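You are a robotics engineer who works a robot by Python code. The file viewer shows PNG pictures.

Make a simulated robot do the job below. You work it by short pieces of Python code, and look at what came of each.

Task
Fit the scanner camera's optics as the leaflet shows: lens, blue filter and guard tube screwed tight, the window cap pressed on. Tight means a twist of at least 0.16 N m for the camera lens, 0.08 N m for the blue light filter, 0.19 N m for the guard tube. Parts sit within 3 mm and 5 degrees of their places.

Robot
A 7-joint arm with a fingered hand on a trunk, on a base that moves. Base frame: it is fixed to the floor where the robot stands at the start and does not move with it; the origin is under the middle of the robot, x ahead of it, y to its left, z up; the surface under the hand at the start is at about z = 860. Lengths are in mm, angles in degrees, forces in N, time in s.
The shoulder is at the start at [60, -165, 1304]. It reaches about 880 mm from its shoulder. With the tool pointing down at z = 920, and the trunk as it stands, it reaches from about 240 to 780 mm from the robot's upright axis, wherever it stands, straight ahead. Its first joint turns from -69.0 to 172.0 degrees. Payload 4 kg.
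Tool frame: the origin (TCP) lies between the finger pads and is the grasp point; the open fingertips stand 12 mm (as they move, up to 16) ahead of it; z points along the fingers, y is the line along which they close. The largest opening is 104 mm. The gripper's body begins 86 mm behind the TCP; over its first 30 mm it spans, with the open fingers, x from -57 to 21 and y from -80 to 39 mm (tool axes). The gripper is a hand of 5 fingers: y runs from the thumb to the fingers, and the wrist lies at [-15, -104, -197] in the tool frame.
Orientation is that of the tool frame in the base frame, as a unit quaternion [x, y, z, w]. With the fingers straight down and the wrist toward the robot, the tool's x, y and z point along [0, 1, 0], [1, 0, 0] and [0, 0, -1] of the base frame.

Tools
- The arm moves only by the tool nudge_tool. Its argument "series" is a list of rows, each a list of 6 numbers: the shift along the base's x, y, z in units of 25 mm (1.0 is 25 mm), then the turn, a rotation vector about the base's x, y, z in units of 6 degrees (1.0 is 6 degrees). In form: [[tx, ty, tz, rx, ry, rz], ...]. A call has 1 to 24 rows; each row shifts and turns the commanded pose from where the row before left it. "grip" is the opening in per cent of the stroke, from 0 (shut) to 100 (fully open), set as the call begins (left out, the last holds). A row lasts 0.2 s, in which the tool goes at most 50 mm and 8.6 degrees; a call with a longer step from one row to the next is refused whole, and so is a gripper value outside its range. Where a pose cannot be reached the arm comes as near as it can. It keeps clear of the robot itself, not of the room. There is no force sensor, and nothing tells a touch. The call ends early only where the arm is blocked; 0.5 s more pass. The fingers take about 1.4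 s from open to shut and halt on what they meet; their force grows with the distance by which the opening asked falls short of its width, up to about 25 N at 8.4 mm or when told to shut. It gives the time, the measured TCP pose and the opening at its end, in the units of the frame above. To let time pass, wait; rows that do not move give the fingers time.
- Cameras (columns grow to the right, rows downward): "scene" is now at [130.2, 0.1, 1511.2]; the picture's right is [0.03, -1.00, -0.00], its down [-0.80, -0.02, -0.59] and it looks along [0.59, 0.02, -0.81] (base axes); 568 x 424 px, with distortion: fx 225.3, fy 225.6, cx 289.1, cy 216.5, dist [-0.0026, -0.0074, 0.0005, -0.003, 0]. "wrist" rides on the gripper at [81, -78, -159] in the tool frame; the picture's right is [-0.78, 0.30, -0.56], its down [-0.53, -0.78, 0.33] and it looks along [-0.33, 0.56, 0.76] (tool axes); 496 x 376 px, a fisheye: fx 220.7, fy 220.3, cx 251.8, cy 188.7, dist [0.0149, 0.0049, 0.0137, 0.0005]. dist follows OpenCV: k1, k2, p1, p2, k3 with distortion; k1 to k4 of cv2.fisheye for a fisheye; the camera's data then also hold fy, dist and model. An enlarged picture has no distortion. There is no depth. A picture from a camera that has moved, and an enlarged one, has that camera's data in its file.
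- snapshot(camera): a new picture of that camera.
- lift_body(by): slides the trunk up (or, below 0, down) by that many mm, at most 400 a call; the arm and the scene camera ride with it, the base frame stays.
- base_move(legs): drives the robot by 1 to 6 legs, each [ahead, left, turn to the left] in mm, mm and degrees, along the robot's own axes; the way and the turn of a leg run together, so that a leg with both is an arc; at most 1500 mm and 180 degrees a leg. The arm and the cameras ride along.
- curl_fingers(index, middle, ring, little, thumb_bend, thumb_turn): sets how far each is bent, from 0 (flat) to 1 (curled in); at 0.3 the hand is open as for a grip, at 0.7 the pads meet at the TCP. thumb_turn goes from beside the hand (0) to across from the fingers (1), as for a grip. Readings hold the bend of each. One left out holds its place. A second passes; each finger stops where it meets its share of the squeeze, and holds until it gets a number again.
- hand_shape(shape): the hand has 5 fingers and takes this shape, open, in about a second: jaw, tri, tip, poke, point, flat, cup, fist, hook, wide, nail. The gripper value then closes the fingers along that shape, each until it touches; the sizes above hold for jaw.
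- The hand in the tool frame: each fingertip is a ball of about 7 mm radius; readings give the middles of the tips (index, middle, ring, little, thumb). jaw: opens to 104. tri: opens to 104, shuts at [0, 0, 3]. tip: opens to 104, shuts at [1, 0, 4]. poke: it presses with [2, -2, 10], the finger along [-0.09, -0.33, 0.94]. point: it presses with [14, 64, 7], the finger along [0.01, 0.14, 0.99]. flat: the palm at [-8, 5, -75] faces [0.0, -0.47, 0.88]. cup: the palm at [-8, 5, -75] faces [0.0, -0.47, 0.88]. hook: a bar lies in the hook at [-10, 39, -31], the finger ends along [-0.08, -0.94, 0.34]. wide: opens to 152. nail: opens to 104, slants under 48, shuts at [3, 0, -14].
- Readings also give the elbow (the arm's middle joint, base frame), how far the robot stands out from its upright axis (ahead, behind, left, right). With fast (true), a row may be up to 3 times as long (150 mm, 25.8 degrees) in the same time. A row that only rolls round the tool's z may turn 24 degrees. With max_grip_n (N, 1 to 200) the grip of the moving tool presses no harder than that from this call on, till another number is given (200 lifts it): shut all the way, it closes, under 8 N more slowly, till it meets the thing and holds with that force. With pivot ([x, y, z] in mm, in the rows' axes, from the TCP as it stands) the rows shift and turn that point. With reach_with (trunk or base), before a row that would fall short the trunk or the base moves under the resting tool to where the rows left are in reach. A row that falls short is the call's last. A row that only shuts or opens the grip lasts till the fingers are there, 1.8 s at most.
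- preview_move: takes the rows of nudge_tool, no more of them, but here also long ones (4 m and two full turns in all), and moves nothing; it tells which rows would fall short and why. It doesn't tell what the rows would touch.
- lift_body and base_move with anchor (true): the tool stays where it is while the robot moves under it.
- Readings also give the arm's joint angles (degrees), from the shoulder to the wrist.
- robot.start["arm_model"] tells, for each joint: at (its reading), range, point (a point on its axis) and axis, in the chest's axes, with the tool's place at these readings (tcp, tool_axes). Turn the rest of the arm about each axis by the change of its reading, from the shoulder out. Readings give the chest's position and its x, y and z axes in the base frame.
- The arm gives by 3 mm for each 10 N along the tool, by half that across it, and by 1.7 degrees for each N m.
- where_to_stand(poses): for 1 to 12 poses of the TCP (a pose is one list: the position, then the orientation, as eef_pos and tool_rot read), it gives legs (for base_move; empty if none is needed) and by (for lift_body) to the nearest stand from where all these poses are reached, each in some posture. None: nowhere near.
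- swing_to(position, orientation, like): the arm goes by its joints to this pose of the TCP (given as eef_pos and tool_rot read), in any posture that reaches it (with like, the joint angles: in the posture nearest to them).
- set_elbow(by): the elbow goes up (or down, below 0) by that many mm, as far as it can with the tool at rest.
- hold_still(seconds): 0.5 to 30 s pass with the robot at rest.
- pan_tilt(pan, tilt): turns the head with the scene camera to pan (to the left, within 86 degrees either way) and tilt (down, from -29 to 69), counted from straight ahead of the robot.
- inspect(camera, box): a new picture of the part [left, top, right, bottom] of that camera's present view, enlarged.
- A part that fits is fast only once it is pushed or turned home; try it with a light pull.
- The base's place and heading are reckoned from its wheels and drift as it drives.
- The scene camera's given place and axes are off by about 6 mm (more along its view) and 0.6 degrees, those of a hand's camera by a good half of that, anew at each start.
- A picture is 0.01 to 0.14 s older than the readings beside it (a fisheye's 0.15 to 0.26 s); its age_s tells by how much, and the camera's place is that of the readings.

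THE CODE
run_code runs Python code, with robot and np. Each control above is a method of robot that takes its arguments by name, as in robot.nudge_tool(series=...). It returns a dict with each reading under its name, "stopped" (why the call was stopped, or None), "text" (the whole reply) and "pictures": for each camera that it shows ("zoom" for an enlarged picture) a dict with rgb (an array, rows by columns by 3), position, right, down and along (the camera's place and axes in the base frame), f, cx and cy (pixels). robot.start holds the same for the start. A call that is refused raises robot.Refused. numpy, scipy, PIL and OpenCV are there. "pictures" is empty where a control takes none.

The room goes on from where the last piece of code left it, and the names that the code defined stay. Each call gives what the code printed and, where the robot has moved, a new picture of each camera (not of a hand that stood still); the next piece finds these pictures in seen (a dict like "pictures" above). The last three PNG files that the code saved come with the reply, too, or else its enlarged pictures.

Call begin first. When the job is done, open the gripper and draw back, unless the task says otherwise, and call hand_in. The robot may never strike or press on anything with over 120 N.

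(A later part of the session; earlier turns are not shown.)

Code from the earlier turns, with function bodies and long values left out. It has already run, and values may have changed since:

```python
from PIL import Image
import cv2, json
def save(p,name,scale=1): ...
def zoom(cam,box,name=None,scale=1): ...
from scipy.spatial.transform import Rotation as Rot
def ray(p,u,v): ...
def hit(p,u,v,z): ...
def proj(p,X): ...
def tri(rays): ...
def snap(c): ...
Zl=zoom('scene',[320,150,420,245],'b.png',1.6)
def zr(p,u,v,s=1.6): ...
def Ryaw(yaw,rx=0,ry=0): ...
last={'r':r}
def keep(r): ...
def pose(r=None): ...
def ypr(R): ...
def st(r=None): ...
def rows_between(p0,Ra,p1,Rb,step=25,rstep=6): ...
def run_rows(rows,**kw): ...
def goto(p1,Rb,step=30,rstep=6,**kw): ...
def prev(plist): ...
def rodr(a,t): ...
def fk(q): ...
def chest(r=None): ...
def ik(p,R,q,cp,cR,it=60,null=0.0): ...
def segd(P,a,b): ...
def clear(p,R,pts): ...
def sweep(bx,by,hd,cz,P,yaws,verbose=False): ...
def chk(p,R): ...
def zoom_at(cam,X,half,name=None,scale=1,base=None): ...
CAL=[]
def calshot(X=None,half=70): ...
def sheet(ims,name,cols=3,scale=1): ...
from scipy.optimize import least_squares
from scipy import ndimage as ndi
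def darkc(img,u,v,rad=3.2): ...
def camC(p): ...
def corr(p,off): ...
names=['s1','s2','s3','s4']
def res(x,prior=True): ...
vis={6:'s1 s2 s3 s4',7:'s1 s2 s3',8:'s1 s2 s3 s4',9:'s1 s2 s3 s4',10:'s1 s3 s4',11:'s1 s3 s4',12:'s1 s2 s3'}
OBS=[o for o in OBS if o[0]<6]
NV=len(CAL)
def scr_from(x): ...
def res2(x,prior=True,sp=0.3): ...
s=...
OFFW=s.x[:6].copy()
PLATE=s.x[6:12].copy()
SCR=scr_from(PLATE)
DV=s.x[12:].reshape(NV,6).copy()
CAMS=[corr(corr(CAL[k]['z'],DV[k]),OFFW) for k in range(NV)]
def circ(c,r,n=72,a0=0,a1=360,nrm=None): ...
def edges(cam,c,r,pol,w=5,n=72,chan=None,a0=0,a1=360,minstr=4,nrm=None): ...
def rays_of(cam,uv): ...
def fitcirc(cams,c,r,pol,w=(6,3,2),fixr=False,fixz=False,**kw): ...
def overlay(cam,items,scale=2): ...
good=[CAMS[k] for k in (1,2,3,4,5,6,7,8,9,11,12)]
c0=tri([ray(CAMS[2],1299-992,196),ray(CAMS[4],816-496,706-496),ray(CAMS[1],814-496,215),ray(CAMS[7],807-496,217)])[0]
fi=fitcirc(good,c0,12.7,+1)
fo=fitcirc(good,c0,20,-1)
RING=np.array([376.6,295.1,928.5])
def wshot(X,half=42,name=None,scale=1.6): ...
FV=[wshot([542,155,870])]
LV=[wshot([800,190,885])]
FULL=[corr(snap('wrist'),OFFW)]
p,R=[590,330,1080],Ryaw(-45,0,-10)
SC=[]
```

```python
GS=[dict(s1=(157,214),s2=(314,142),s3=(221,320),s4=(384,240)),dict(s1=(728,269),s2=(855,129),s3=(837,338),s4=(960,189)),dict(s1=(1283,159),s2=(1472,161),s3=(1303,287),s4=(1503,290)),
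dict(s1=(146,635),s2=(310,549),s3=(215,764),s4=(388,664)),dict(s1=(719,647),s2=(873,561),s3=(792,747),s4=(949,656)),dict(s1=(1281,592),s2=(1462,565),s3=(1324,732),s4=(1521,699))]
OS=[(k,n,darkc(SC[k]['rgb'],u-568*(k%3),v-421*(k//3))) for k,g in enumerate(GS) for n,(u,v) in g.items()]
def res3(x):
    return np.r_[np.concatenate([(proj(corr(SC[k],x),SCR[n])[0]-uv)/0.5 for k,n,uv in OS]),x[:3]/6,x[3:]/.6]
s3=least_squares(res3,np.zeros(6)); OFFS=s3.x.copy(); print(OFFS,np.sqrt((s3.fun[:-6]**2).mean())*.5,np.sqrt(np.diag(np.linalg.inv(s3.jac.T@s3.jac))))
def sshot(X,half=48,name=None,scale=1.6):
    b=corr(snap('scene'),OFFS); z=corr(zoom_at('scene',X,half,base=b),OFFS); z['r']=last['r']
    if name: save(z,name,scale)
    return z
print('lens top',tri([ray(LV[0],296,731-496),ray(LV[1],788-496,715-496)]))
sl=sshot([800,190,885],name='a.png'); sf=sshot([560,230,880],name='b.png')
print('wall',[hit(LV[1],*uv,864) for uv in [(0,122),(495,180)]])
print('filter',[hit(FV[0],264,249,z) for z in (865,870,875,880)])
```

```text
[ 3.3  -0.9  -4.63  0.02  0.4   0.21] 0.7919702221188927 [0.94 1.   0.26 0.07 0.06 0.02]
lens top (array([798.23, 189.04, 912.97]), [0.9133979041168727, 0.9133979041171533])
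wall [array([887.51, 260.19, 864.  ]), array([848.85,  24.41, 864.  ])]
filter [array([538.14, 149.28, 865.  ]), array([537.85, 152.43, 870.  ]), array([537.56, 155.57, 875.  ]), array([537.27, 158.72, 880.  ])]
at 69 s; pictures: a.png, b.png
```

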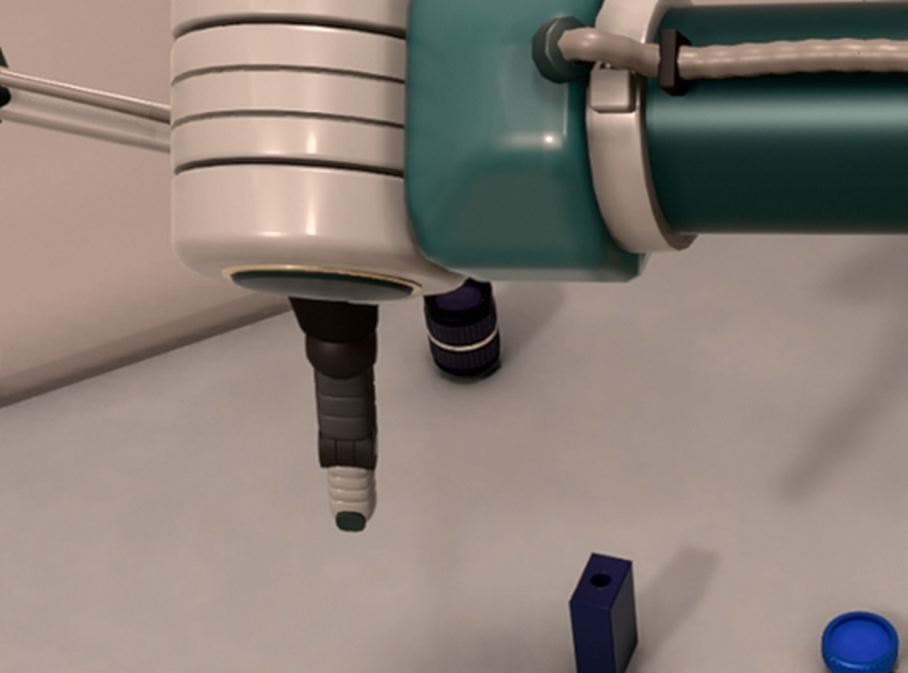

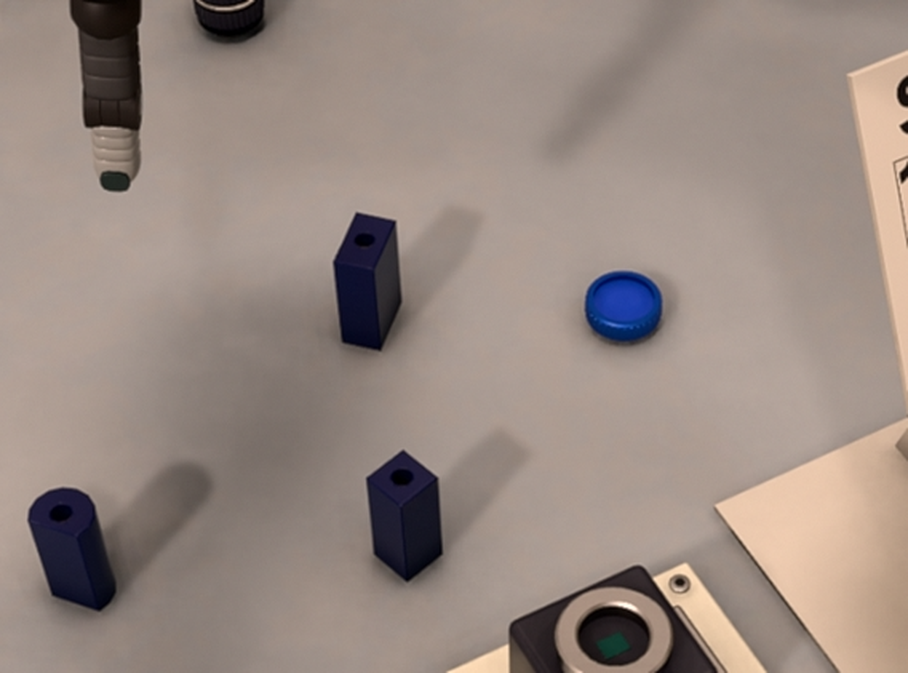

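```python
goto([520,400,1150],Ryaw(-60))
def grip(g,**kw):
    return keep(robot.nudge_tool(series=[[0,0,0,0,0,0]],grip=g,**kw))
TIPS={}
ims=[]
for sh in ('tri','nail','tip','jaw'):
    keep(robot.hand_shape(shape=sh))
    for g in (100,60,45,30,15):
        r=grip(g); TIPS[sh,g]=np.array(r['fingertips']); print(sh,g,r['gripper_width'],r['fingertips'])
        if g==30:
            p,R=pose(); ims.append(wshot(p+R@[0,0,-10],60)['rgb'])
sheet(ims,'a.png',2)
```

```text
tri 100 102.1 [[9.3, 58.3, 2.6], [-9.5, 58.8, 3.9], [-24.3, -6.6, -55.4], [-36.3, -7.7, -61.6], [0.5, -60.7, 1.6]]
tri 60 60.3 [[8.1, 36.6, 4.5], [-9.2, 38.5, 3.8], [-25.0, -7.1, -56.0], [-35.7, -7.9, -62.3], [0.0, -36.4, 3.4]]
tri 45 43.6 [[8.7, 29.1, 4.8], [-9.2, 29.1, 4.1], [-25.0, -7.1, -56.0], [-35.7, -7.9, -62.3], [0.0, -29.6, 3.2]]
tri 30 30.6 [[7.5, 21.1, 3.9], [-9.3, 20.5, 3.5], [-25.0, -7.1, -56.0], [-35.7, -7.9, -62.3], [0.0, -19.4, 2.4]]
tri 15 14.0 [[8.7, 14.1, 4.4], [-9.5, 14.5, 4.1], [-25.1, -6.3, -54.6], [-36.4, -8.1, -61.9], [0.1, -14.6, 3.1]]
nail 100 92.0 [[0.2, 57.9, 1.7], [-8.9, -3.3, -47.3], [-25.1, -6.3, -54.6], [-35.0, -7.4, -62.2], [0.3, -59.7, 2.3]]
nail 60 61.8 [[-0.7, 37.5, -3.5], [-8.9, -3.3, -47.3], [-25.1, -6.3, -54.6], [-35.0, -7.4, -62.2], [-0.2, -39.2, -3.5]]
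nail 45 46.0 [[0.7, 30.3, -14.1], [-8.9, -3.3, -47.3], [-25.1, -6.3, -54.6], [-35.9, -8.1, -60.7], [1.2, -30.3, -14.0]]
nail 30 31.7 [[1.9, 22.4, -14.5], [-9.3, -2.4, -46.7], [-25.1, -6.3, -54.6], [-36.1, -8.0, -62.6], [1.9, -23.9, -14.9]]
nail 15 15.4 [[3.2, 15.1, -13.2], [-9.2, -4.2, -47.4], [-24.8, -7.0, -55.8], [-36.1, -8.0, -62.6], [3.6, -16.3, -14.5]]
tip 100 98.8 [[0.4, 58.1, 2.1], [-9.2, -4.2, -47.4], [-24.5, -7.0, -54.9], [-36.1, -8.0, -62.6], [-0.1, -60.0, 2.1]]
tip 60 65.5 [[-0.2, 37.7, 5.4], [-9.2, -4.2, -47.4], [-24.3, -6.2, -56.8], [-36.1, -8.0, -62.6], [-0.4, -39.2, 3.0]]
tip 45 46.3 [[-0.3, 30.5, 4.4], [-7.9, -3.8, -48.0], [-24.3, -6.2, -56.8], [-36.1, -8.0, -62.6], [-0.3, -31.0, 2.9]]
tip 30 30.6 [[-0.3, 22.0, 3.7], [-8.4, -4.0, -47.3], [-24.9, -7.4, -54.8], [-36.1, -8.0, -62.6], [0.2, -24.4, 2.7]]
tip 15 15.4 [[1.3, 13.7, 3.9], [-8.4, -4.0, -47.3], [-24.9, -7.4, -54.8], [-35.9, -8.0, -61.0], [-0.4, -15.0, 3.2]]
jaw 100 97.4 [[5.3, 58.5, 3.0], [-11.3, 59.4, 4.4], [-28.1, 59.6, 0.0], [-43.3, 54.7, -18.3], [-0.4, -58.9, 1.2]]
jaw 60 63.1 [[6.2, 39.7, 3.7], [-11.5, 39.9, 4.2], [-28.0, 39.4, 0.4], [-42.3, 41.0, -12.9], [0.5, -37.3, 2.5]]
jaw 45 44.1 [[6.0, 29.2, 4.3], [-11.0, 30.6, 3.7], [-28.2, 31.4, 0.6], [-42.3, 32.3, -12.1], [0.7, -29.3, 3.4]]
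jaw 30 32.0 [[5.6, 23.4, 3.7], [-10.4, 22.3, 4.5], [-27.9, 22.8, -0.1], [-42.6, 25.2, -11.7], [-0.1, -23.9, 2.6]]
jaw 15 17.8 [[5.9, 14.0, 3.0], [-10.6, 14.2, 3.3], [-27.0, 15.1, 0.0], [-43.4, 18.5, -11.9], [-0.8, -14.5, 1.9]]
at 98 s; pictures: scene, wrist, a.png
```

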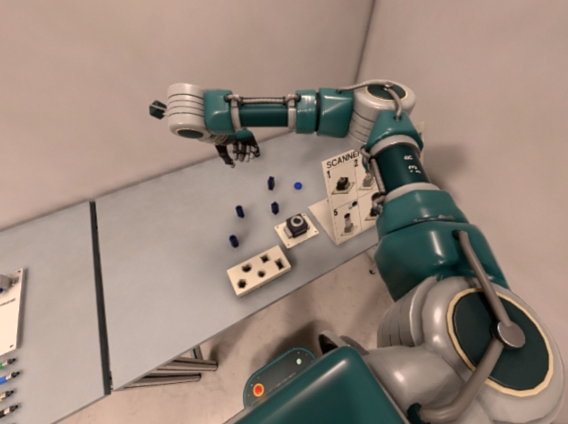

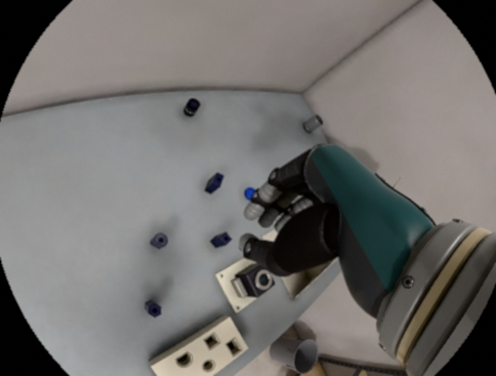

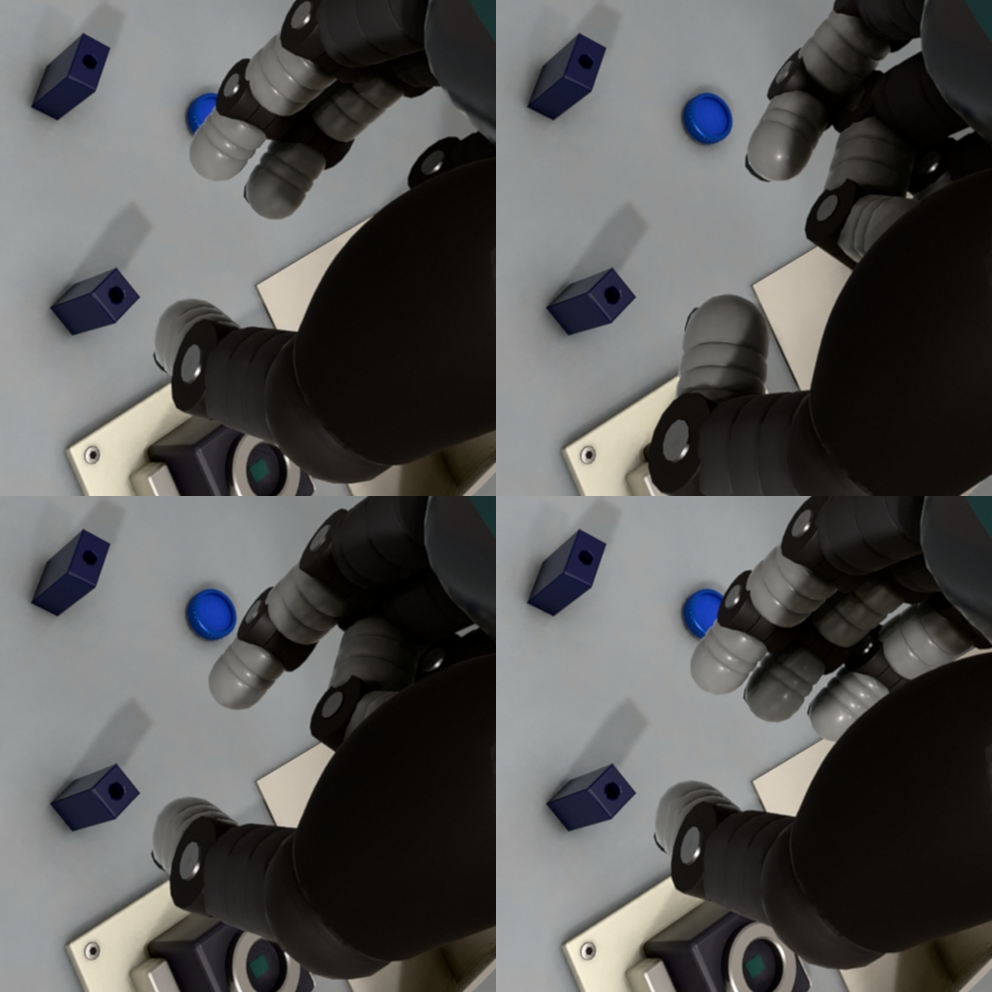

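```python
keep(robot.hand_shape(shape='tri')); grip(55)
Sx=corr(snap('scene'),OFFS); Wx=corr(snap('wrist'),OFFW)
print('edge',hit(Sx,112,391,864),hit(Sx,365,255,864))
for n,a,b in [('pegRect',(364,239),(89,62)),('pegSq',(401,477),(116,295)),('filter',(624,300),(709-496,116)),('foot',(716,506),(256,286))]:
    pass
print('pegs',[hit(sf,(u+.5)/1.6-.5,(v+.5)/1.6-.5,920) for u,v in [(364,239),(401,477),(61,513)]], hit(Sx,233,237,920))
print('filter',tri([zr(sf,624,300),ray(FV[0],264,249)]))
print('pegrect',tri([zr(sf,364,239),ray(FV[0],24,121)]))
print('foot',tri([zr(sf,716,506),ray(CAMS[4],906-496,630-496),ray(CAMS[2],1224-992,29)]))
print('leafTL',tri([zr(sf,848,74),ray(corr(Zl,OFFS),756/1.6,484/1.6)]))
LENS=np.array([798.,189,913])
for b in [(30,450,25,1250),(40,500,20,1250),(40,480,15,1200),(30,430,10,1250),(50,520,30,1250),(40,480,25,1300)]:
    print(b); sweep(*b,[798,189,900],[0,-15,-30,-45],True)
```

```text
edge [298.68 945.44 864.  ] [157.52 172.44 864.  ]
pegs [array([597.76, 246.94, 920.  ]), array([487.1 , 308.62, 920.  ]), array([552.13, 419.48, 920.  ])] [460.38 496.3  920.  ]
filter (array([537.67, 154.45, 872.86]), [0.18910533932406642, 0.18910533932414786])
pegrect (array([602.25, 244.01, 914.69]), [0.15291199205883896, 0.1529119920588561])
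foot (array([433.07, 191.78, 862.36]), [0.5419202281145524, 0.15366851643314225, 0.47222974887900776])
leafTL (array([ 387.77,  204.6 , 1131.65]), [0.5304621312856369, 0.5304621312854801])
(30, 450, 25, 1250)
0 err 0.0 clear 36 margin 56 [ 70.  69. -91.  63.  74. -36.  30.] [ 401.  100. 1205.]
-15 err 0.0 clear 17 margin 63 [ 62.  68. -76.  65.  56. -47.  52.] [ 401.  104. 1185.]
-30 err 0.0 clear 7 margin 56 [ 58.  64. -69.  65.  46. -59.  68.] [ 408.  118. 1171.]
-45 err 0.0 clear 4 margin 46 [ 59.  60. -66.  61.  41. -69.  80.] [ 420.  139. 1160.]
(40, 500, 20, 1250)
0 err 0.0 clear 27 margin 56 [ 71.  66. -90.  58.  81. -35.  19.] [ 392.  133. 1199.]
-15 err 0.0 clear 9 margin 59 [ 63.  65. -76.  61.  59. -45.  44.] [ 391.  136. 1181.]
-30 err 0.0 clear -2 margin 59 [ 60.  61. -69.  61.  48. -56.  62.] [ 398.  148. 1167.]
-45 err 0.0 clear -7 margin 48 [ 60.  57. -66.  59.  41. -67.  75.] [ 410.  168. 1157.]
(40, 480, 15, 1200)
0 err 0.0 clear -10 margin 58 [ 77.  60. -89.  61.  76. -43.  23.] [ 386.  108. 1161.]
-15 err 0.0 clear -29 margin 61 [ 70.  59. -76.  64.  57. -54.  44.] [ 388.  114. 1140.]
-30 err 0.0 clear -32 margin 51 [ 68.  55. -71.  64.  47. -64.  61.] [ 397.  128. 1129.]
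-45 err 0.0 clear -22 margin 42 [ 69.  51. -70.  60.  42. -73.  74.] [ 411.  149. 1124.]
(30, 430, 10, 1250)
0 err 0.0 clear 13 margin 51 [ 74.  45. -90.  53.  71. -40.  28.] [ 394.   97. 1182.]
-15 err 0.0 clear -9 margin 53 [ 68.  43. -77.  55.  51. -52.  48.] [ 393.  106. 1159.]
-30 err 0.0 clear -17 margin 52 [ 66.  39. -71.  54.  41. -62.  63.] [ 400.  125. 1147.]
-45 err 0.0 clear -15 margin 44 [ 67.  34. -68.  48.  35. -71.  75.] [ 412.  153. 1142.]
(50, 520, 30, 1250)
0 err 0.0 clear 53 margin 50 [ 71.  82. -97.  63.  89. -29.  17.] [ 401.  149. 1227.]
-15 err 0.0 clear 43 margin 65 [ 57.  82. -79.  67.  66. -38.  47.] [ 400.  149. 1216.]
-30 err 0.0 clear 35 margin 66 [ 51.  79. -70.  68.  55. -49.  66.] [ 406.  156. 1204.]
-45 err 0.0 clear 24 margin 54 [ 50.  75. -65.  66.  49. -61.  79.] [ 418.  170. 1190.]
(40, 480, 25, 1300)
0 err 0.0 clear 67 margin 55 [ 65.  68. -92.  57.  81. -28.  24.] [ 409.  131. 1239.]
-15 err 0.0 clear 49 margin 58 [ 56.  67. -77.  60.  57. -39.  51.] [ 405.  133. 1220.]
-30 err 0.0 clear 37 margin 59 [ 52.  64. -69.  61.  46. -51.  68.] [ 410.  145. 1204.]
-45 err 0.0 clear 27 margin 53 [ 52.  59. -64.  57.  40. -62.  80.] [ 420.  164. 1191.]
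at 100 s; pictures: scene, wrist
```

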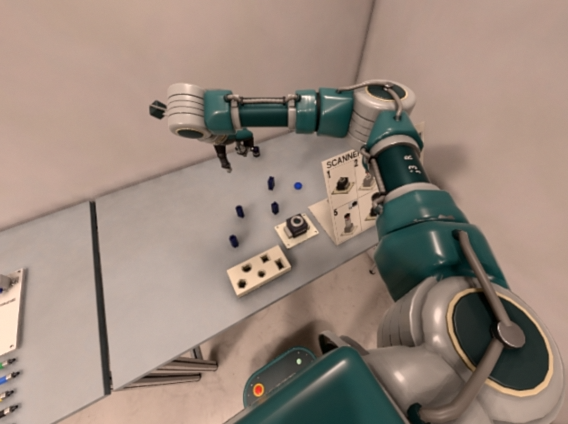

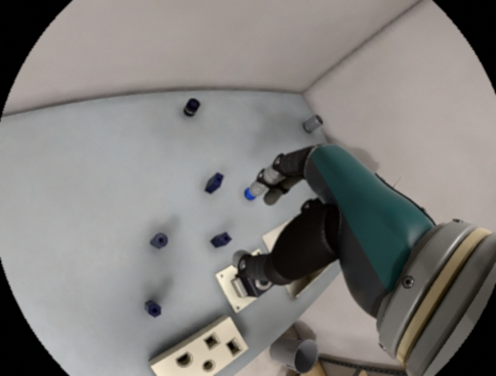

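```python
TL=np.array([389,205,1130.]);TR=np.array([324,-212,1130.]);BL=np.array([238,226,862.]);BR=BL+TR-TL
LEAF=np.array([BL+(BR-BL)*a+(TL-BL)*b for a in np.linspace(0,1,40) for b in np.linspace(0,1,25)])
def clear(p,R,pts):
    p=np.array(p,float); W_=lambda v:p+R@np.array(v,float)
    return dict(upper=segd(LEAF,pts[1],pts[3])-70,fore=segd(LEAF,pts[3],pts[5])-50,wrist=segd(LEAF,pts[5],W_([-15,-30,-100]))-50,cam=segd(LEAF,W_([81,-78,-159]),W_([0,-90,-180]))-28,
      fing=min(segd(LEAF,W_([x,45,0]),W_([x,25,-90])) for x in (10,-35))-14,thumb=segd(LEAF,W_([0,-45,0]),W_([0,-50,-90]))-15)
def base_to(x,y,h,turn_first=True):
    bx,by,bh=last['r']['robot x, y, heading']; d=np.array([x-bx,y-by]); a=np.radians(h if turn_first else bh)
    t=[float(d[0]*np.cos(a)+d[1]*np.sin(a)),float(-d[0]*np.sin(a)+d[1]*np.cos(a)),0]; tn=[0,0,float(h-bh)]
    legs=[tn,t] if turn_first else [t,tn]; legs=[l for l in legs if np.abs(l).max()>0.5]
    r=keep(robot.base_move(legs=legs)); print(r['robot x, y, heading'],r['stopped']); return r
print('bin',hit(Wx,293,352,300))
base_to(40,480,25); keep(robot.lift_body(by=-30)); keep(robot.pan_tilt(pan=-40,tilt=50)); st()
for p,R in [([720,260,1100],Ryaw(-15)),([780,200,1000],Ryaw(-15)),([798,189,900],Ryaw(-15))]: print(chk(p,R))
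```

```text
bin [-417.58   57.01  300.  ]
[41.1, 483.0, 24.5] None
t 105.6 pos [ 647.1  588.3 1117.6] yaw,leanx,leany [-27.48   0.06  -0.1 ] w 58.0 stopped None J [88.0, 36.5, -89.1, 97.7, 53.5, -103.7, 109.0] elbow [500.8, 309.9, 1320.3]
(np.float64(120.08319002783404), np.float64(0.016252604143176468), array([ 86.,  83., -91.,  99.,  56., -67.,  64.]))
(np.float64(101.18939276933247), np.float64(3.6919610514824754e-05), array([ 76.,  76., -95.,  76.,  59., -46.,  57.]))
(np.float64(66.41584331254234), np.float64(0.0006084752701870842), array([  67.,   65., -100.,   58.,   62.,  -31.,   58.]))
at 106 s; pictures: scene, wrist
```

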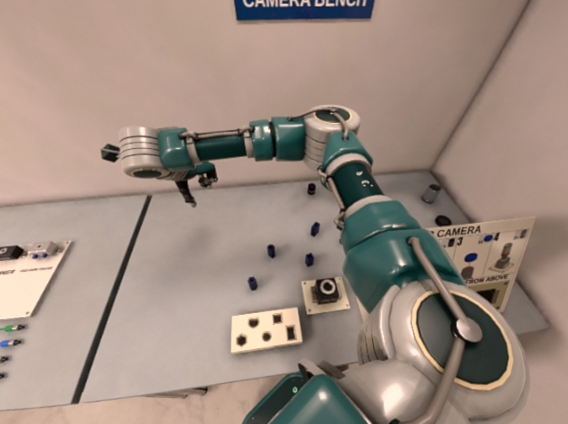

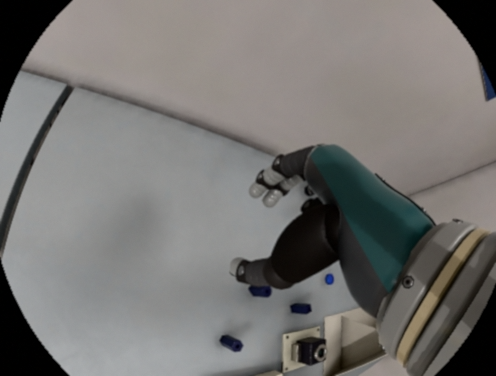

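```python
SCR0={k:v.copy() for k,v in SCR.items()}; RING0=RING.copy(); LEAF0=LEAF.copy(); DR=np.zeros(4)
def Wd(X,d=None):
    d=DR if d is None else d
    X=np.array(X,float); c=np.r_[RING0[:2],0]; return (X-c)@Rot.from_euler('z',d[2],degrees=True).as_matrix().T+c+np.array([d[0],d[1],d[3]])
def find_screws(cam,d,rad=25):
    g=cam['rgb'].astype(np.float32).mean(2); out={}
    for n in names:
        X=Wd(SCR0[n],d); u,v=proj(cam,X)[0]; sc=np.linalg.norm(proj(cam,X+camC(cam)[:,0])[0]-[u,v])
        resp=cv2.GaussianBlur(g,(0,0),2.6*sc)-cv2.GaussianBlur(g,(0,0),0.8*sc)
        u0,v0=int(u),int(v)
        if min(u0,v0)<rad+8 or u0>g.shape[1]-rad-8 or v0>g.shape[0]-rad-8: continue
        w=resp[v0-rad:v0+rad+1,u0-rad:u0+rad+1].copy()
        ringmin=np.min([ndi.shift(g[v0-rad:v0+rad+1,u0-rad:u0+rad+1],(2.7*sc*np.sin(a),2.7*sc*np.cos(a)),order=1) for a in np.linspace(0,2*np.pi,8,endpoint=False)],0)
        w=np.minimum(w,ringmin-g[v0-rad:v0+rad+1,u0-rad:u0+rad+1])
        j,i=np.unravel_index(w.argmax(),w.shape)
        if w.max()>8: out[n]=darkc(cam['rgb'],u0-rad+i,v0-rad+j,rad=max(2.5,1.7*sc))
    return out
def reloc(cams,rad=25,freez=False,setit=True):
    global DR,LEAF,RING
    ob=[(c,n,uv) for c in cams for n,uv in find_screws(c,DR,rad).items()]
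    f=lambda x:np.r_[np.concatenate([proj(c,Wd(SCR0[n],x))[0]-uv for c,n,uv in ob]),x[3]*(0.2 if freez else 30)]
    s=least_squares(f,DR,loss='soft_l1',f_scale=0.7)
    print('reloc',s.x,[(n,np.round(e,1).tolist()) for (c,n,uv),e in zip(ob,s.fun[:-1].reshape(-1,2))])
    if setit: DR=s.x.copy(); LEAF=Wd(LEAF0); RING=Wd(RING0)
    return s.x
z=sshot([376,295,890],name='b.png'); reloc([z],rad=35); print(RING,Wd(LENS))
goto([700,260,1080],Ryaw(-15)); goto([740,200,1020],Ryaw(-15)); keep(robot.hold_still(seconds=0.6)); st()
LENSc=Wd(LENS)
LV=[wshot(LENSc-[0,0,25],42)]
goto([745,215,1000],Ryaw(-50)); keep(robot.hold_still(seconds=0.6)); st(); LV.append(wshot(LENSc-[0,0,25],42))
sheet([z['rgb'] for z in LV],'a.png',2,1.5)
```

```text
reloc [ 4.65  6.76  0.57 -0.  ] [('s1', [-0.2, -0.1]), ('s2', [0.2, -0.1]), ('s3', [-0.2, 0.1]), ('s4', [0.3, -0.0])]
[381.25 301.86 928.5 ] [803.68 199.97 913.  ]
t 110.8 pos [ 736.   200.1 1021.1] yaw,leanx,leany [-15.21  -0.14   0.18] w 58.0 stopped None J [73.2, 83.5, -89.6, 89.3, 54.5, -51.2, 62.1] elbow [354.1, 78.3, 1312.0]
t 113.2 pos [746.5 217.7 999.4] yaw,leanx,leany [-49.65  -0.24  -0.33] w 58.0 stopped None J [74.8, 70.9, -92.0, 82.7, 48.1, -75.1, 97.7] elbow [408.9, 125.2, 1293.4]
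at 113 s; pictures: scene, wrist, b.png, a.png
```

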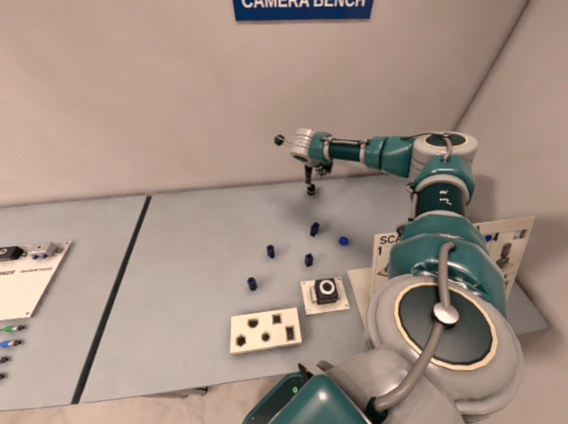

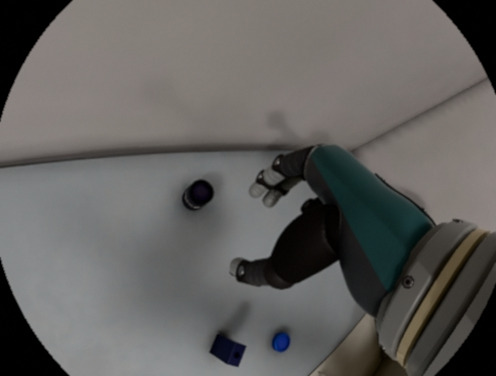

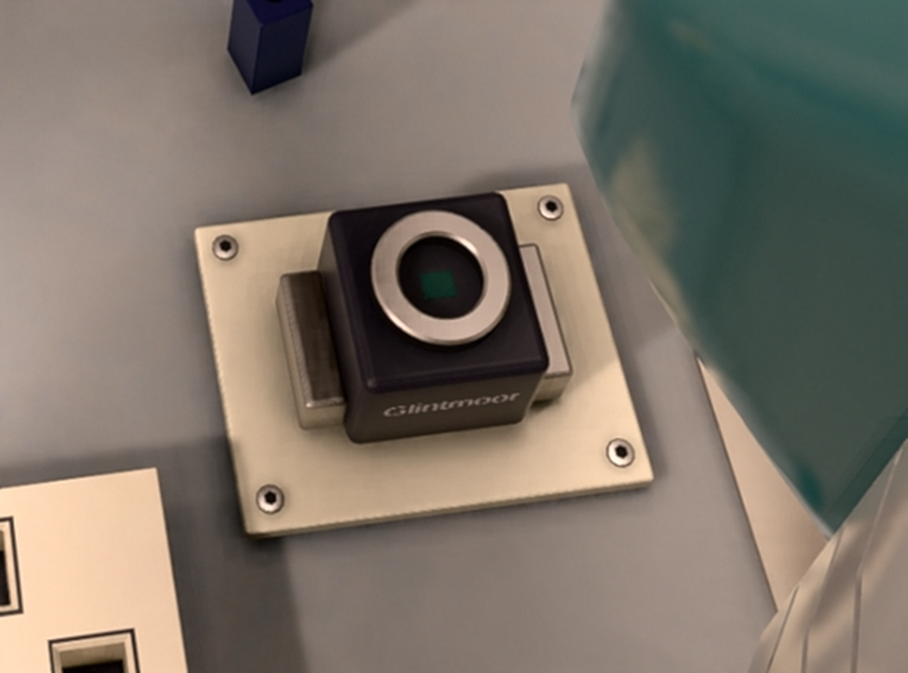

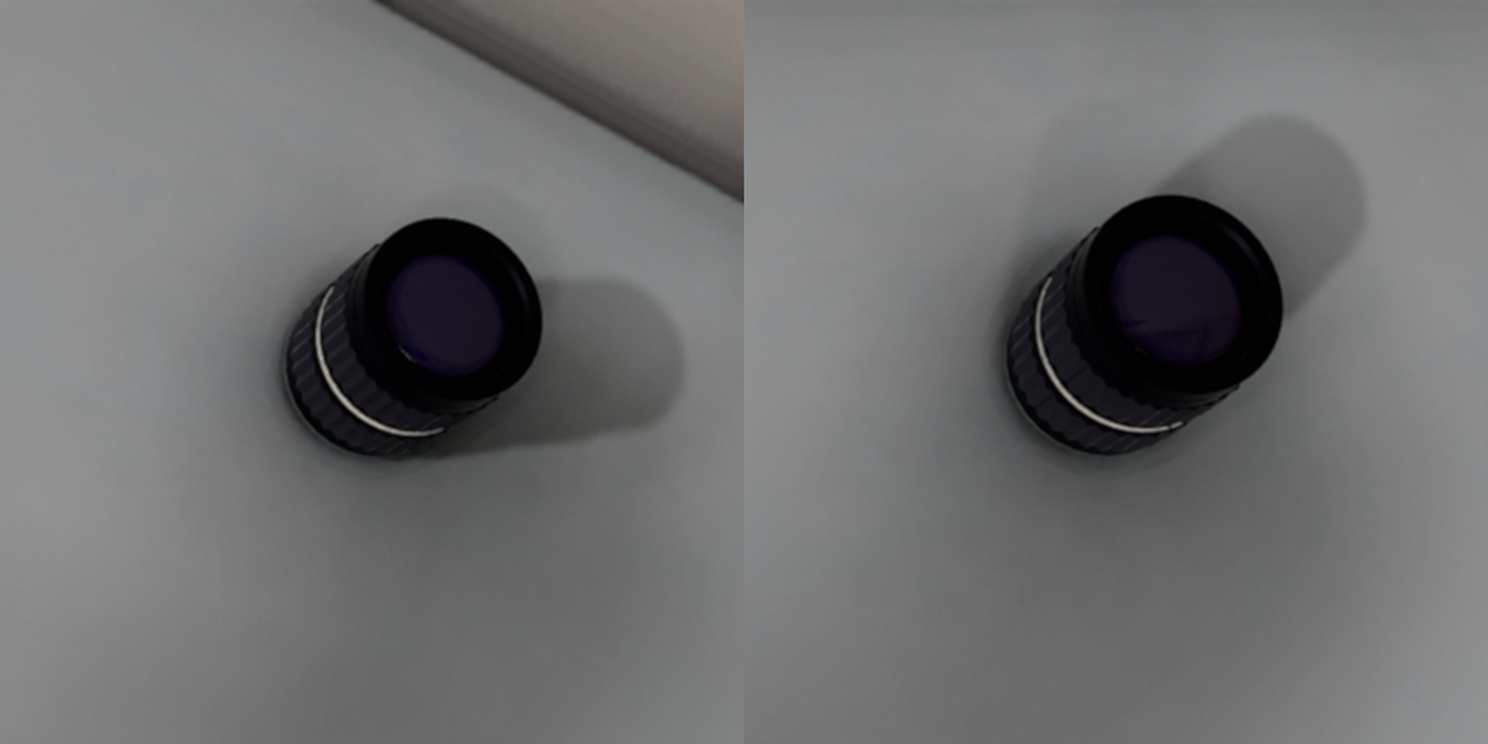

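```python
goto([720,250,970],Ryaw(-30,0,-8)); keep(robot.hold_still(seconds=0.6)); st(); LV.append(wshot(LENSc-[0,0,25],42))
c0,e=tri([zr(LV[0],452,308,1.5),zr(LV[1],1183-744,295,1.5)]); print(c0,e)
def view_az(cam,c): 
    d=np.array(cam['position'])-c; return np.degrees(np.arctan2(d[1],d[0]))
def fitarc(cams,c,r,pol,side,span=70,w=(6,3,2),fixr=False,fixz=False,fixxy=False,n=40,**kw):
    x=np.r_[c,r].astype(float); x0=x.copy()
    for ww in w:
        D=[]
        for cm in cams:
            a=view_az(cm,x[:3])+(180 if side=='far' else 0); D.append(rays_of(cm,edges(cm,x[:3],x[3],pol,ww,n=n,a0=a-span,a1=a+span,**kw)))
        def f(x):
            o=[]
            for cm,d in zip(cams,D):
                P=cm['position']+d*((x[2]-cm['position'][2])/d[:,2])[:,None]; o+=list(np.hypot(P[:,0]-x[0],P[:,1]-x[1])-x[3])
            if fixr:o.append(100*(x[3]-x0[3]))
            if fixz:o.append(100*(x[2]-x0[2]))
            if fixxy:o+=list(100*(x[:2]-x0[:2]))
            return np.array(o)
        s=least_squares(f,x,loss='soft_l1',f_scale=0.15); x=s.x
    return x,round(float(np.median(np.abs(s.fun))),2),sum(map(len,D))
ft=fitarc(LV,c0,15.5,+1,'far',span=80,w=(12,6,3)); print(ft)
def bright(c,gam=0.5):
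    q=dict(c); q['rgb']=(255*(c['rgb']/255.)**gam).astype(np.uint8); return q
x=ft[0]
sheet([overlay(bright(z),[circ(x[:3],x[3]),circ(x[:3]-[0,0,20],16.5,36),circ([x[0],x[1],861.5],12.7,36)])[200:750,250:800] for z in LV],'a.png',3)
```

```text
t 115.0 pos [722.1 249.4 972.4] yaw,leanx,leany [-30.24   8.08   0.16] w 58.0 stopped None J [68.3, 77.3, -94.4, 96.8, 31.8, -60.3, 101.9] elbow [379.5, 97.7, 1290.2]
[809.91 196.48 904.23] [0.1203186807990625, 0.12031868079911427]
(array([810.14, 195.85, 904.45,  16.37]), 0.07, 110)
at 115 s; pictures: scene, wrist, a.png
```

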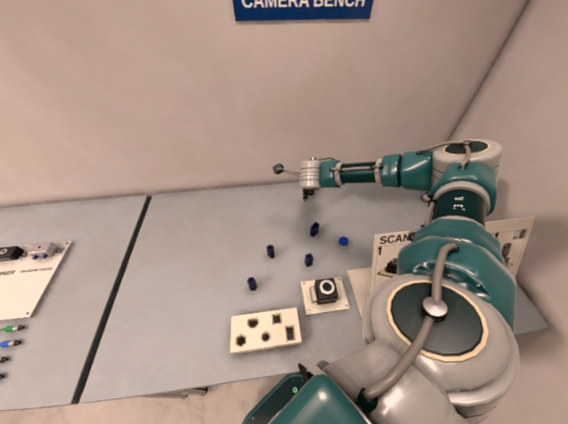

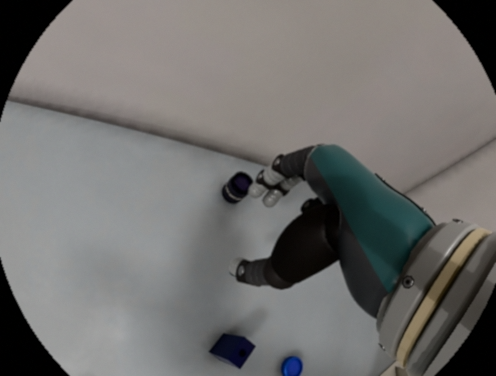

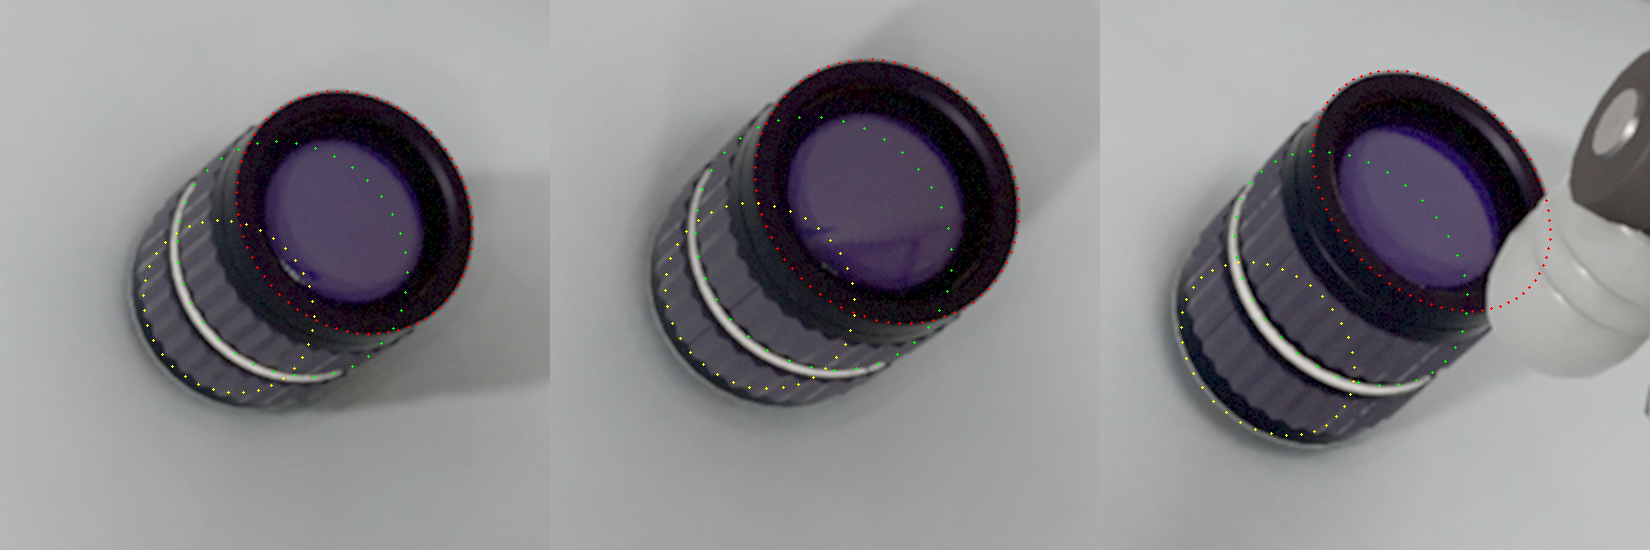

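```python
LENSc=ft[0][:3].copy()
ms=[];mr=[]
for c in CAL:
    z=c['z'];p,R=pose(c['r']); ms.append(R.T@(z['position']-p)); mr.append(R.T@camC(z))
MT=np.mean(ms,0); MR=Rot.from_matrix(np.array(mr)).mean().as_matrix(); print(MT,np.std(ms,0),MR.T)
def tool_from_raw(raw):
    R=camC(raw)@MR.T; return np.array(raw['position'])-R@MT,R
def tool_from(cam):  # corrected wrist picture
    C=camC(cam)@Rot.from_rotvec(np.radians(OFFW[3:6])).as_matrix().T; pos=np.array(cam['position'])-C@OFFW[:3]; R=C@MR.T
    return pos-R@MT,R
def tpose():
    return tool_from_raw(snap('wrist'))
def rest(t=0.5): return keep(robot.hold_still(seconds=t))
def rel(d=(0,0,0),rv=(0,0,0),step=25,rstep=6,**kw):
    d=np.array(d,float);rv=np.array(rv,float); n=int(max(1,np.ceil(np.linalg.norm(d)/step),np.ceil(np.linalg.norm(rv)/rstep)))
    return run_rows([list(np.r_[d/n/25,rv/n/6])]*n,**kw)
def servo(p,R,tol=0.35,rt=0.25,it=4,step=25,verbose=True):
    for i in range(it+1):
        p0,Ra=tpose(); d=np.array(p)-p0; rv=np.degrees(Rot.from_matrix(R@Ra.T).as_rotvec())
        if verbose: print('  err',d,rv)
        if (np.linalg.norm(d)<tol and np.linalg.norm(rv)<rt) or i==it: break
        r=rel(d,rv,step=step); rest()
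        if r['stopped']: break
    return p0,Ra
Rg=Ryaw(-25)
def tcp_for(c,zg,R,off=(-0.3,0.9,3.5)): return np.array([c[0],c[1],zg])-R@np.array(off)
pg=tcp_for(LENSc,890,Rg); print(pg,chk(pg,Rg))
goto([790,205,975],Rg); servo(pg+[0,0,35],Rg); st()
z=wshot(LENSc,55); p,R=tool_from(z)
save(overlay(bright(z),[circ(LENSc,16.4),[p+R@t for t in last['r']['fingertips']]]),'a.png')
sshot(LENSc,name='b.png');
```

```text
[  81.12  -78.2  -159.16] [0.95 0.4  0.88] [[-0.78  0.3  -0.56]
 [-0.53 -0.78  0.33]
 [-0.33  0.56  0.76]]
[809.45 196.51 893.5 ] (np.float64(56.223997503693425), np.float64(0.012827484238800535), array([ 65.,  60., -97.,  54.,  56., -38.,  70.]))
  err [ 19.03  -7.97 -48.73] [-0.18  0.19 -0.37]
  err [ 0.12 -0.11  1.39] [ 0.28 -0.24  0.22]
  err [-0.61 -0.98 -1.46] [-0.04  0.31 -0.22]
  err [-0.64  0.83  0.3 ] [-0.23 -0.18  0.16]
  err [ 0.85 -0.37  2.38] [ 0.34  0.06 -0.29]
t 121.0 pos [808.5 197.4 926.6] yaw,leanx,leany [-24.75   0.09  -0.35] w 58.0 stopped None J [69.4, 64.6, -96.5, 60.9, 55.0, -42.9, 69.8] elbow [425.5, 149.7, 1268.0]
at 121 s; pictures: scene, wrist, a.png, b.png
```

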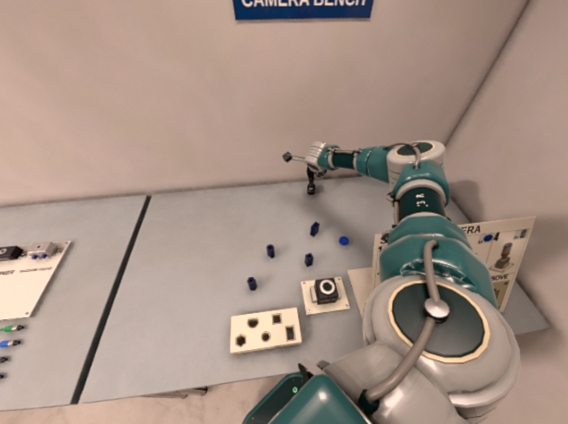

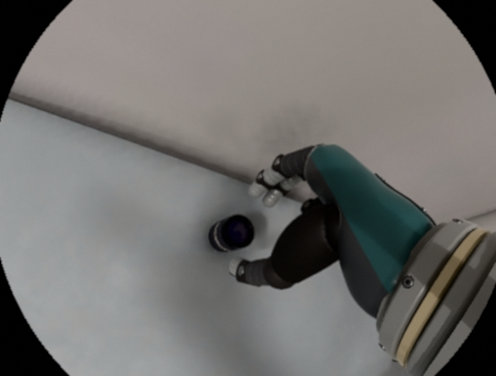

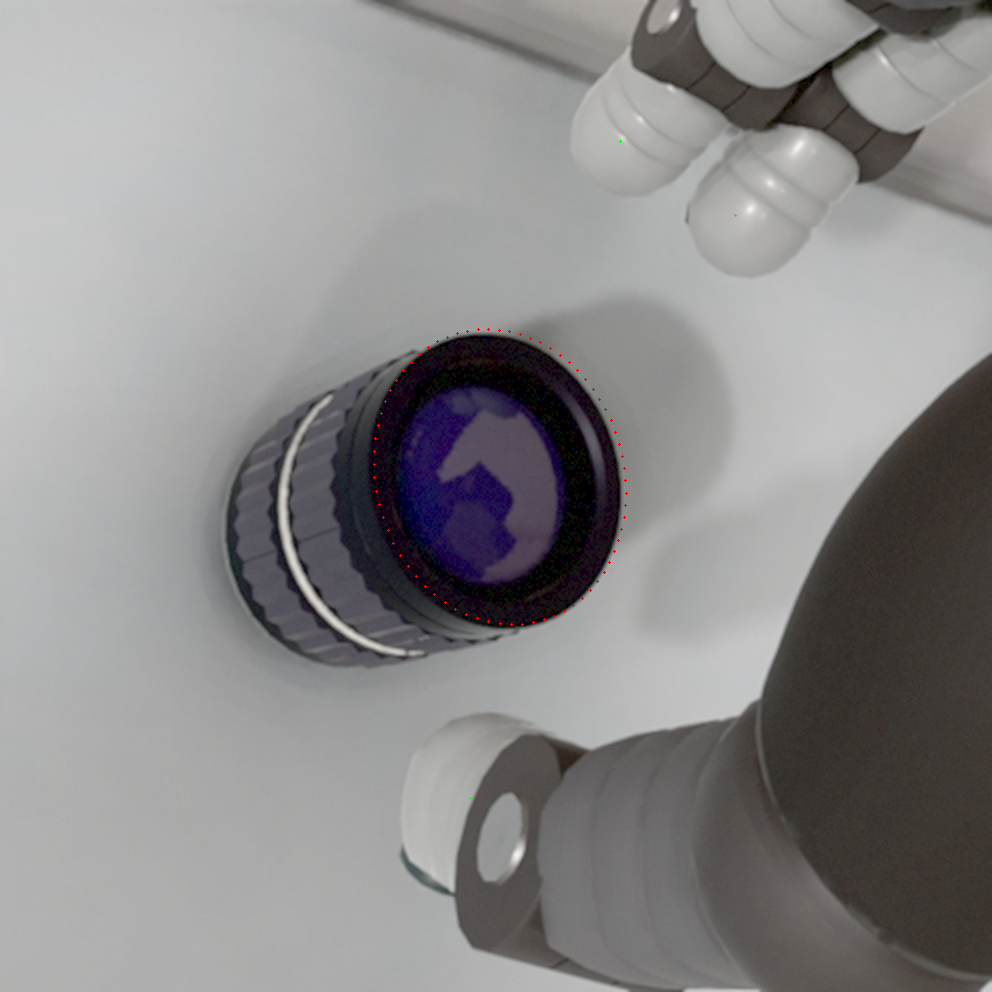

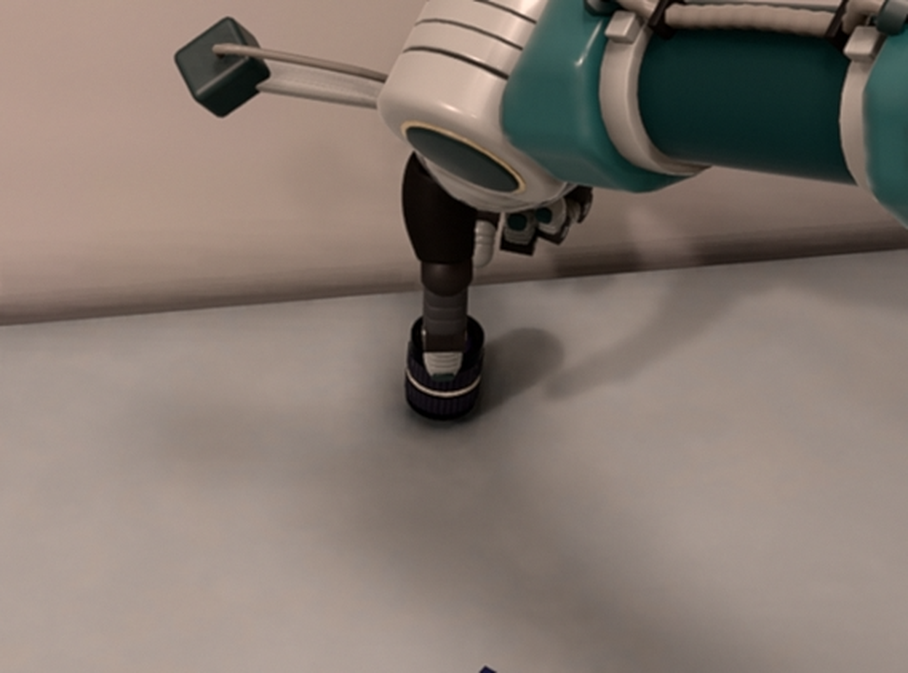

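```python
def probe(tag):
    z=wshot(LENSc,42); p,R=tool_from(z); f=fitarc([z],LENSc,16.37,+1,'far',span=85,w=(14,6,3),fixz=True,fixr=True)[0]
    print(tag,'read',np.array(last['r']['eef_pos']),'cam',p,ypr(R),'lens shift',f[:2]-LENSc[:2])
probe('start')
for i in range(3): rel([0,0,0]); probe('zero ')
rest(1); probe('rest ')
for i in range(4): rel([0,0,1]); probe('up 1 ')
rest(1); probe('rest ')
for i in range(4): rel([-1,0,0]); probe('x -1 ')
rest(1); probe('rest ')
```

```text
start read [808.5 197.4 926.6] cam [808.59 196.87 926.12] [-24.71   0.06  -0.34] lens shift [-0.53  0.45]
zero  read [808.4 197.5 926.6] cam [808.64 197.   926.21] [-24.7    0.07  -0.33] lens shift [-0.5   0.16]
zero  read [808.5 197.5 926.6] cam [808.64 197.   926.21] [-24.7    0.07  -0.33] lens shift [-0.51  0.11]
zero  read [808.5 197.5 926.7] cam [808.65 197.01 926.2 ] [-24.7    0.07  -0.33] lens shift [-0.53  0.15]
rest  read [808.5 197.5 926.7] cam [808.64 196.9  926.21] [-24.7    0.07  -0.33] lens shift [-0.53  0.09]
up 1  read [809.  196.2 927. ] cam [810.59 195.39 926.98] [-24.68   0.11  -0.41] lens shift [ 1.66 -1.95]
up 1  read [809.5 195.4 926.9] cam [808.81 196.68 927.16] [-24.67   0.    -0.28] lens shift [-1.02  1.28]
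up 1  read [808.3 196.1 927.8] cam [808.96 194.81 928.97] [-24.72  -0.02  -0.4 ] lens shift [ 0.67 -1.96]
up 1  read [807.8 196.2 929.5] cam [808.06 195.62 930.79] [-24.82   0.08  -0.37] lens shift [ 0.12 -0.9 ]
rest  read [807.9 196.3 929.4] cam [808.06 195.74 930.67] [-24.81   0.08  -0.37] lens shift [-0.22  0.15]
x -1  read [806.7 196.  929.9] cam [807.83 192.89 929.53] [-24.64  -0.01  -0.43] lens shift [ 0.19 -2.4 ]
x -1  read [806.9 195.4 931.3] cam [806.91 195.35 930.83] [-24.75   0.09  -0.34] lens shift [ 0.22 -0.92]
x -1  read [806.9 195.4 931.2] cam [807.03 195.38 930.82] [-24.76   0.1   -0.33] lens shift [0.71 0.31]
x -1  read [804.5 195.1 928.8] cam [805.65 194.67 929.72] [-24.66   0.08  -0.28] lens shift [0.74 0.34]
rest  read [804.4 194.8 928.8] cam [805.53 194.28 929.81] [-24.67   0.08  -0.28] lens shift [0.87 0.09]
at 129 s; pictures: scene, wrist, 249_zoom.png, 252_zoom.png, 255_zoom.png
```

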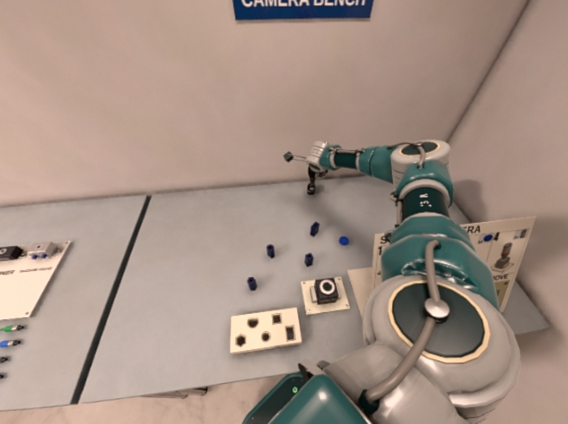

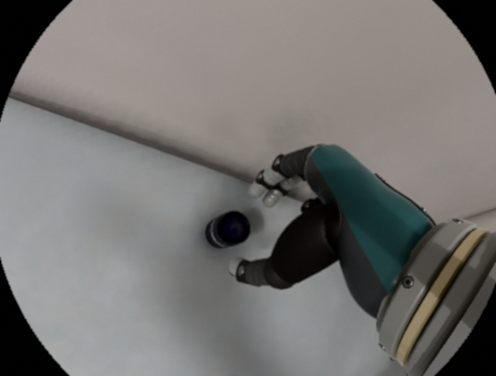

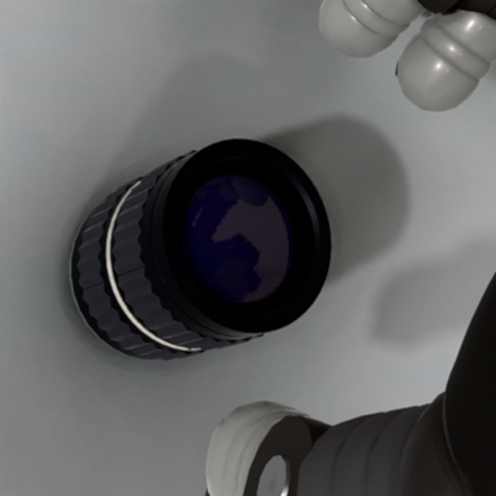

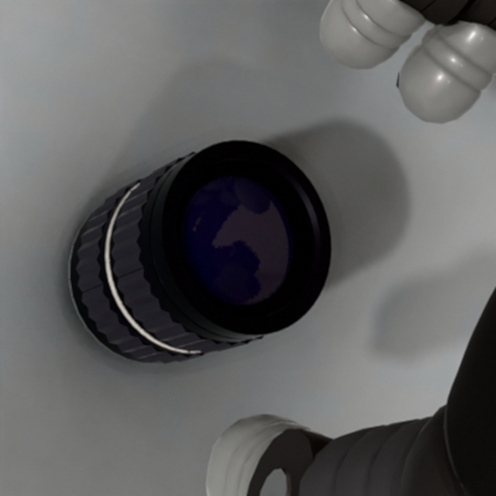

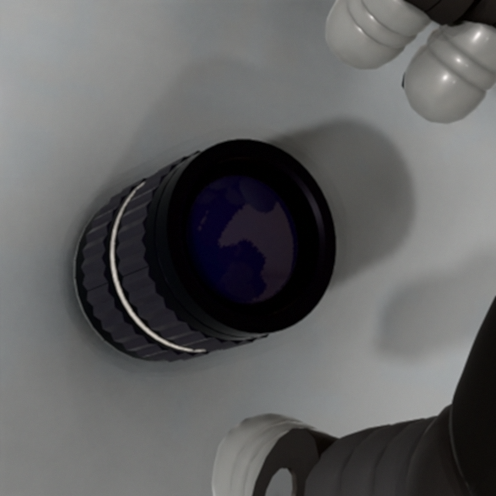

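```python
def rest(t=0.9): return keep(robot.hold_still(seconds=t))
servo(pg,Rg,tol=0.9,rt=0.5,it=3,step=12)
grip(42); 
r=grip(0,max_grip_n=6); print(r['gripper_width'],r['fingertips'])
r=grip(0,max_grip_n=18); rest(); print(last['r']['gripper_width'],last['r']['fingertips']); st()
z=wshot(LENSc-[0,0,15],50); p,R=tool_from(z); print(p,ypr(R))
save(overlay(bright(z),[circ(LENSc,16.4),[p+R@t for t in last['r']['fingertips']]]),'a.png')
```

```text
err [  3.92   2.23 -36.31] [ 0.28  0.08 -0.33]
  err [0.39 0.96 2.1 ] [-0.27 -0.05  0.22]
  err [-0.69 -1.46 -1.45] [ 0.17 -0.17  0.15]
  err [-0.19 -0.32 -0.41] [ 0.23  0.2  -0.37]
28.7 [[8.6, 19.9, 3.6], [-9.1, 20.1, 3.9], [-25.7, -6.9, -56.8], [-36.6, -8.2, -62.7], [-0.6, -22.8, 2.6]]
26.6 [[9.1, 18.5, 3.7], [-9.8, 18.8, 3.3], [-24.6, -3.3, -64.9], [-37.5, -4.2, -70.3], [1.3, -21.3, 3.7]]
t 138.9 pos [808.1 197.7 893.5] yaw,leanx,leany [-24.81   0.03  -0.25] w 26.6 stopped None J [67.2, 61.5, -99.4, 56.4, 55.2, -38.4, 72.2] elbow [433.7, 163.4, 1251.7]
[809.63 196.74 893.79] [-24.63   0.2   -0.23]
at 139 s; pictures: scene, wrist, a.png
```

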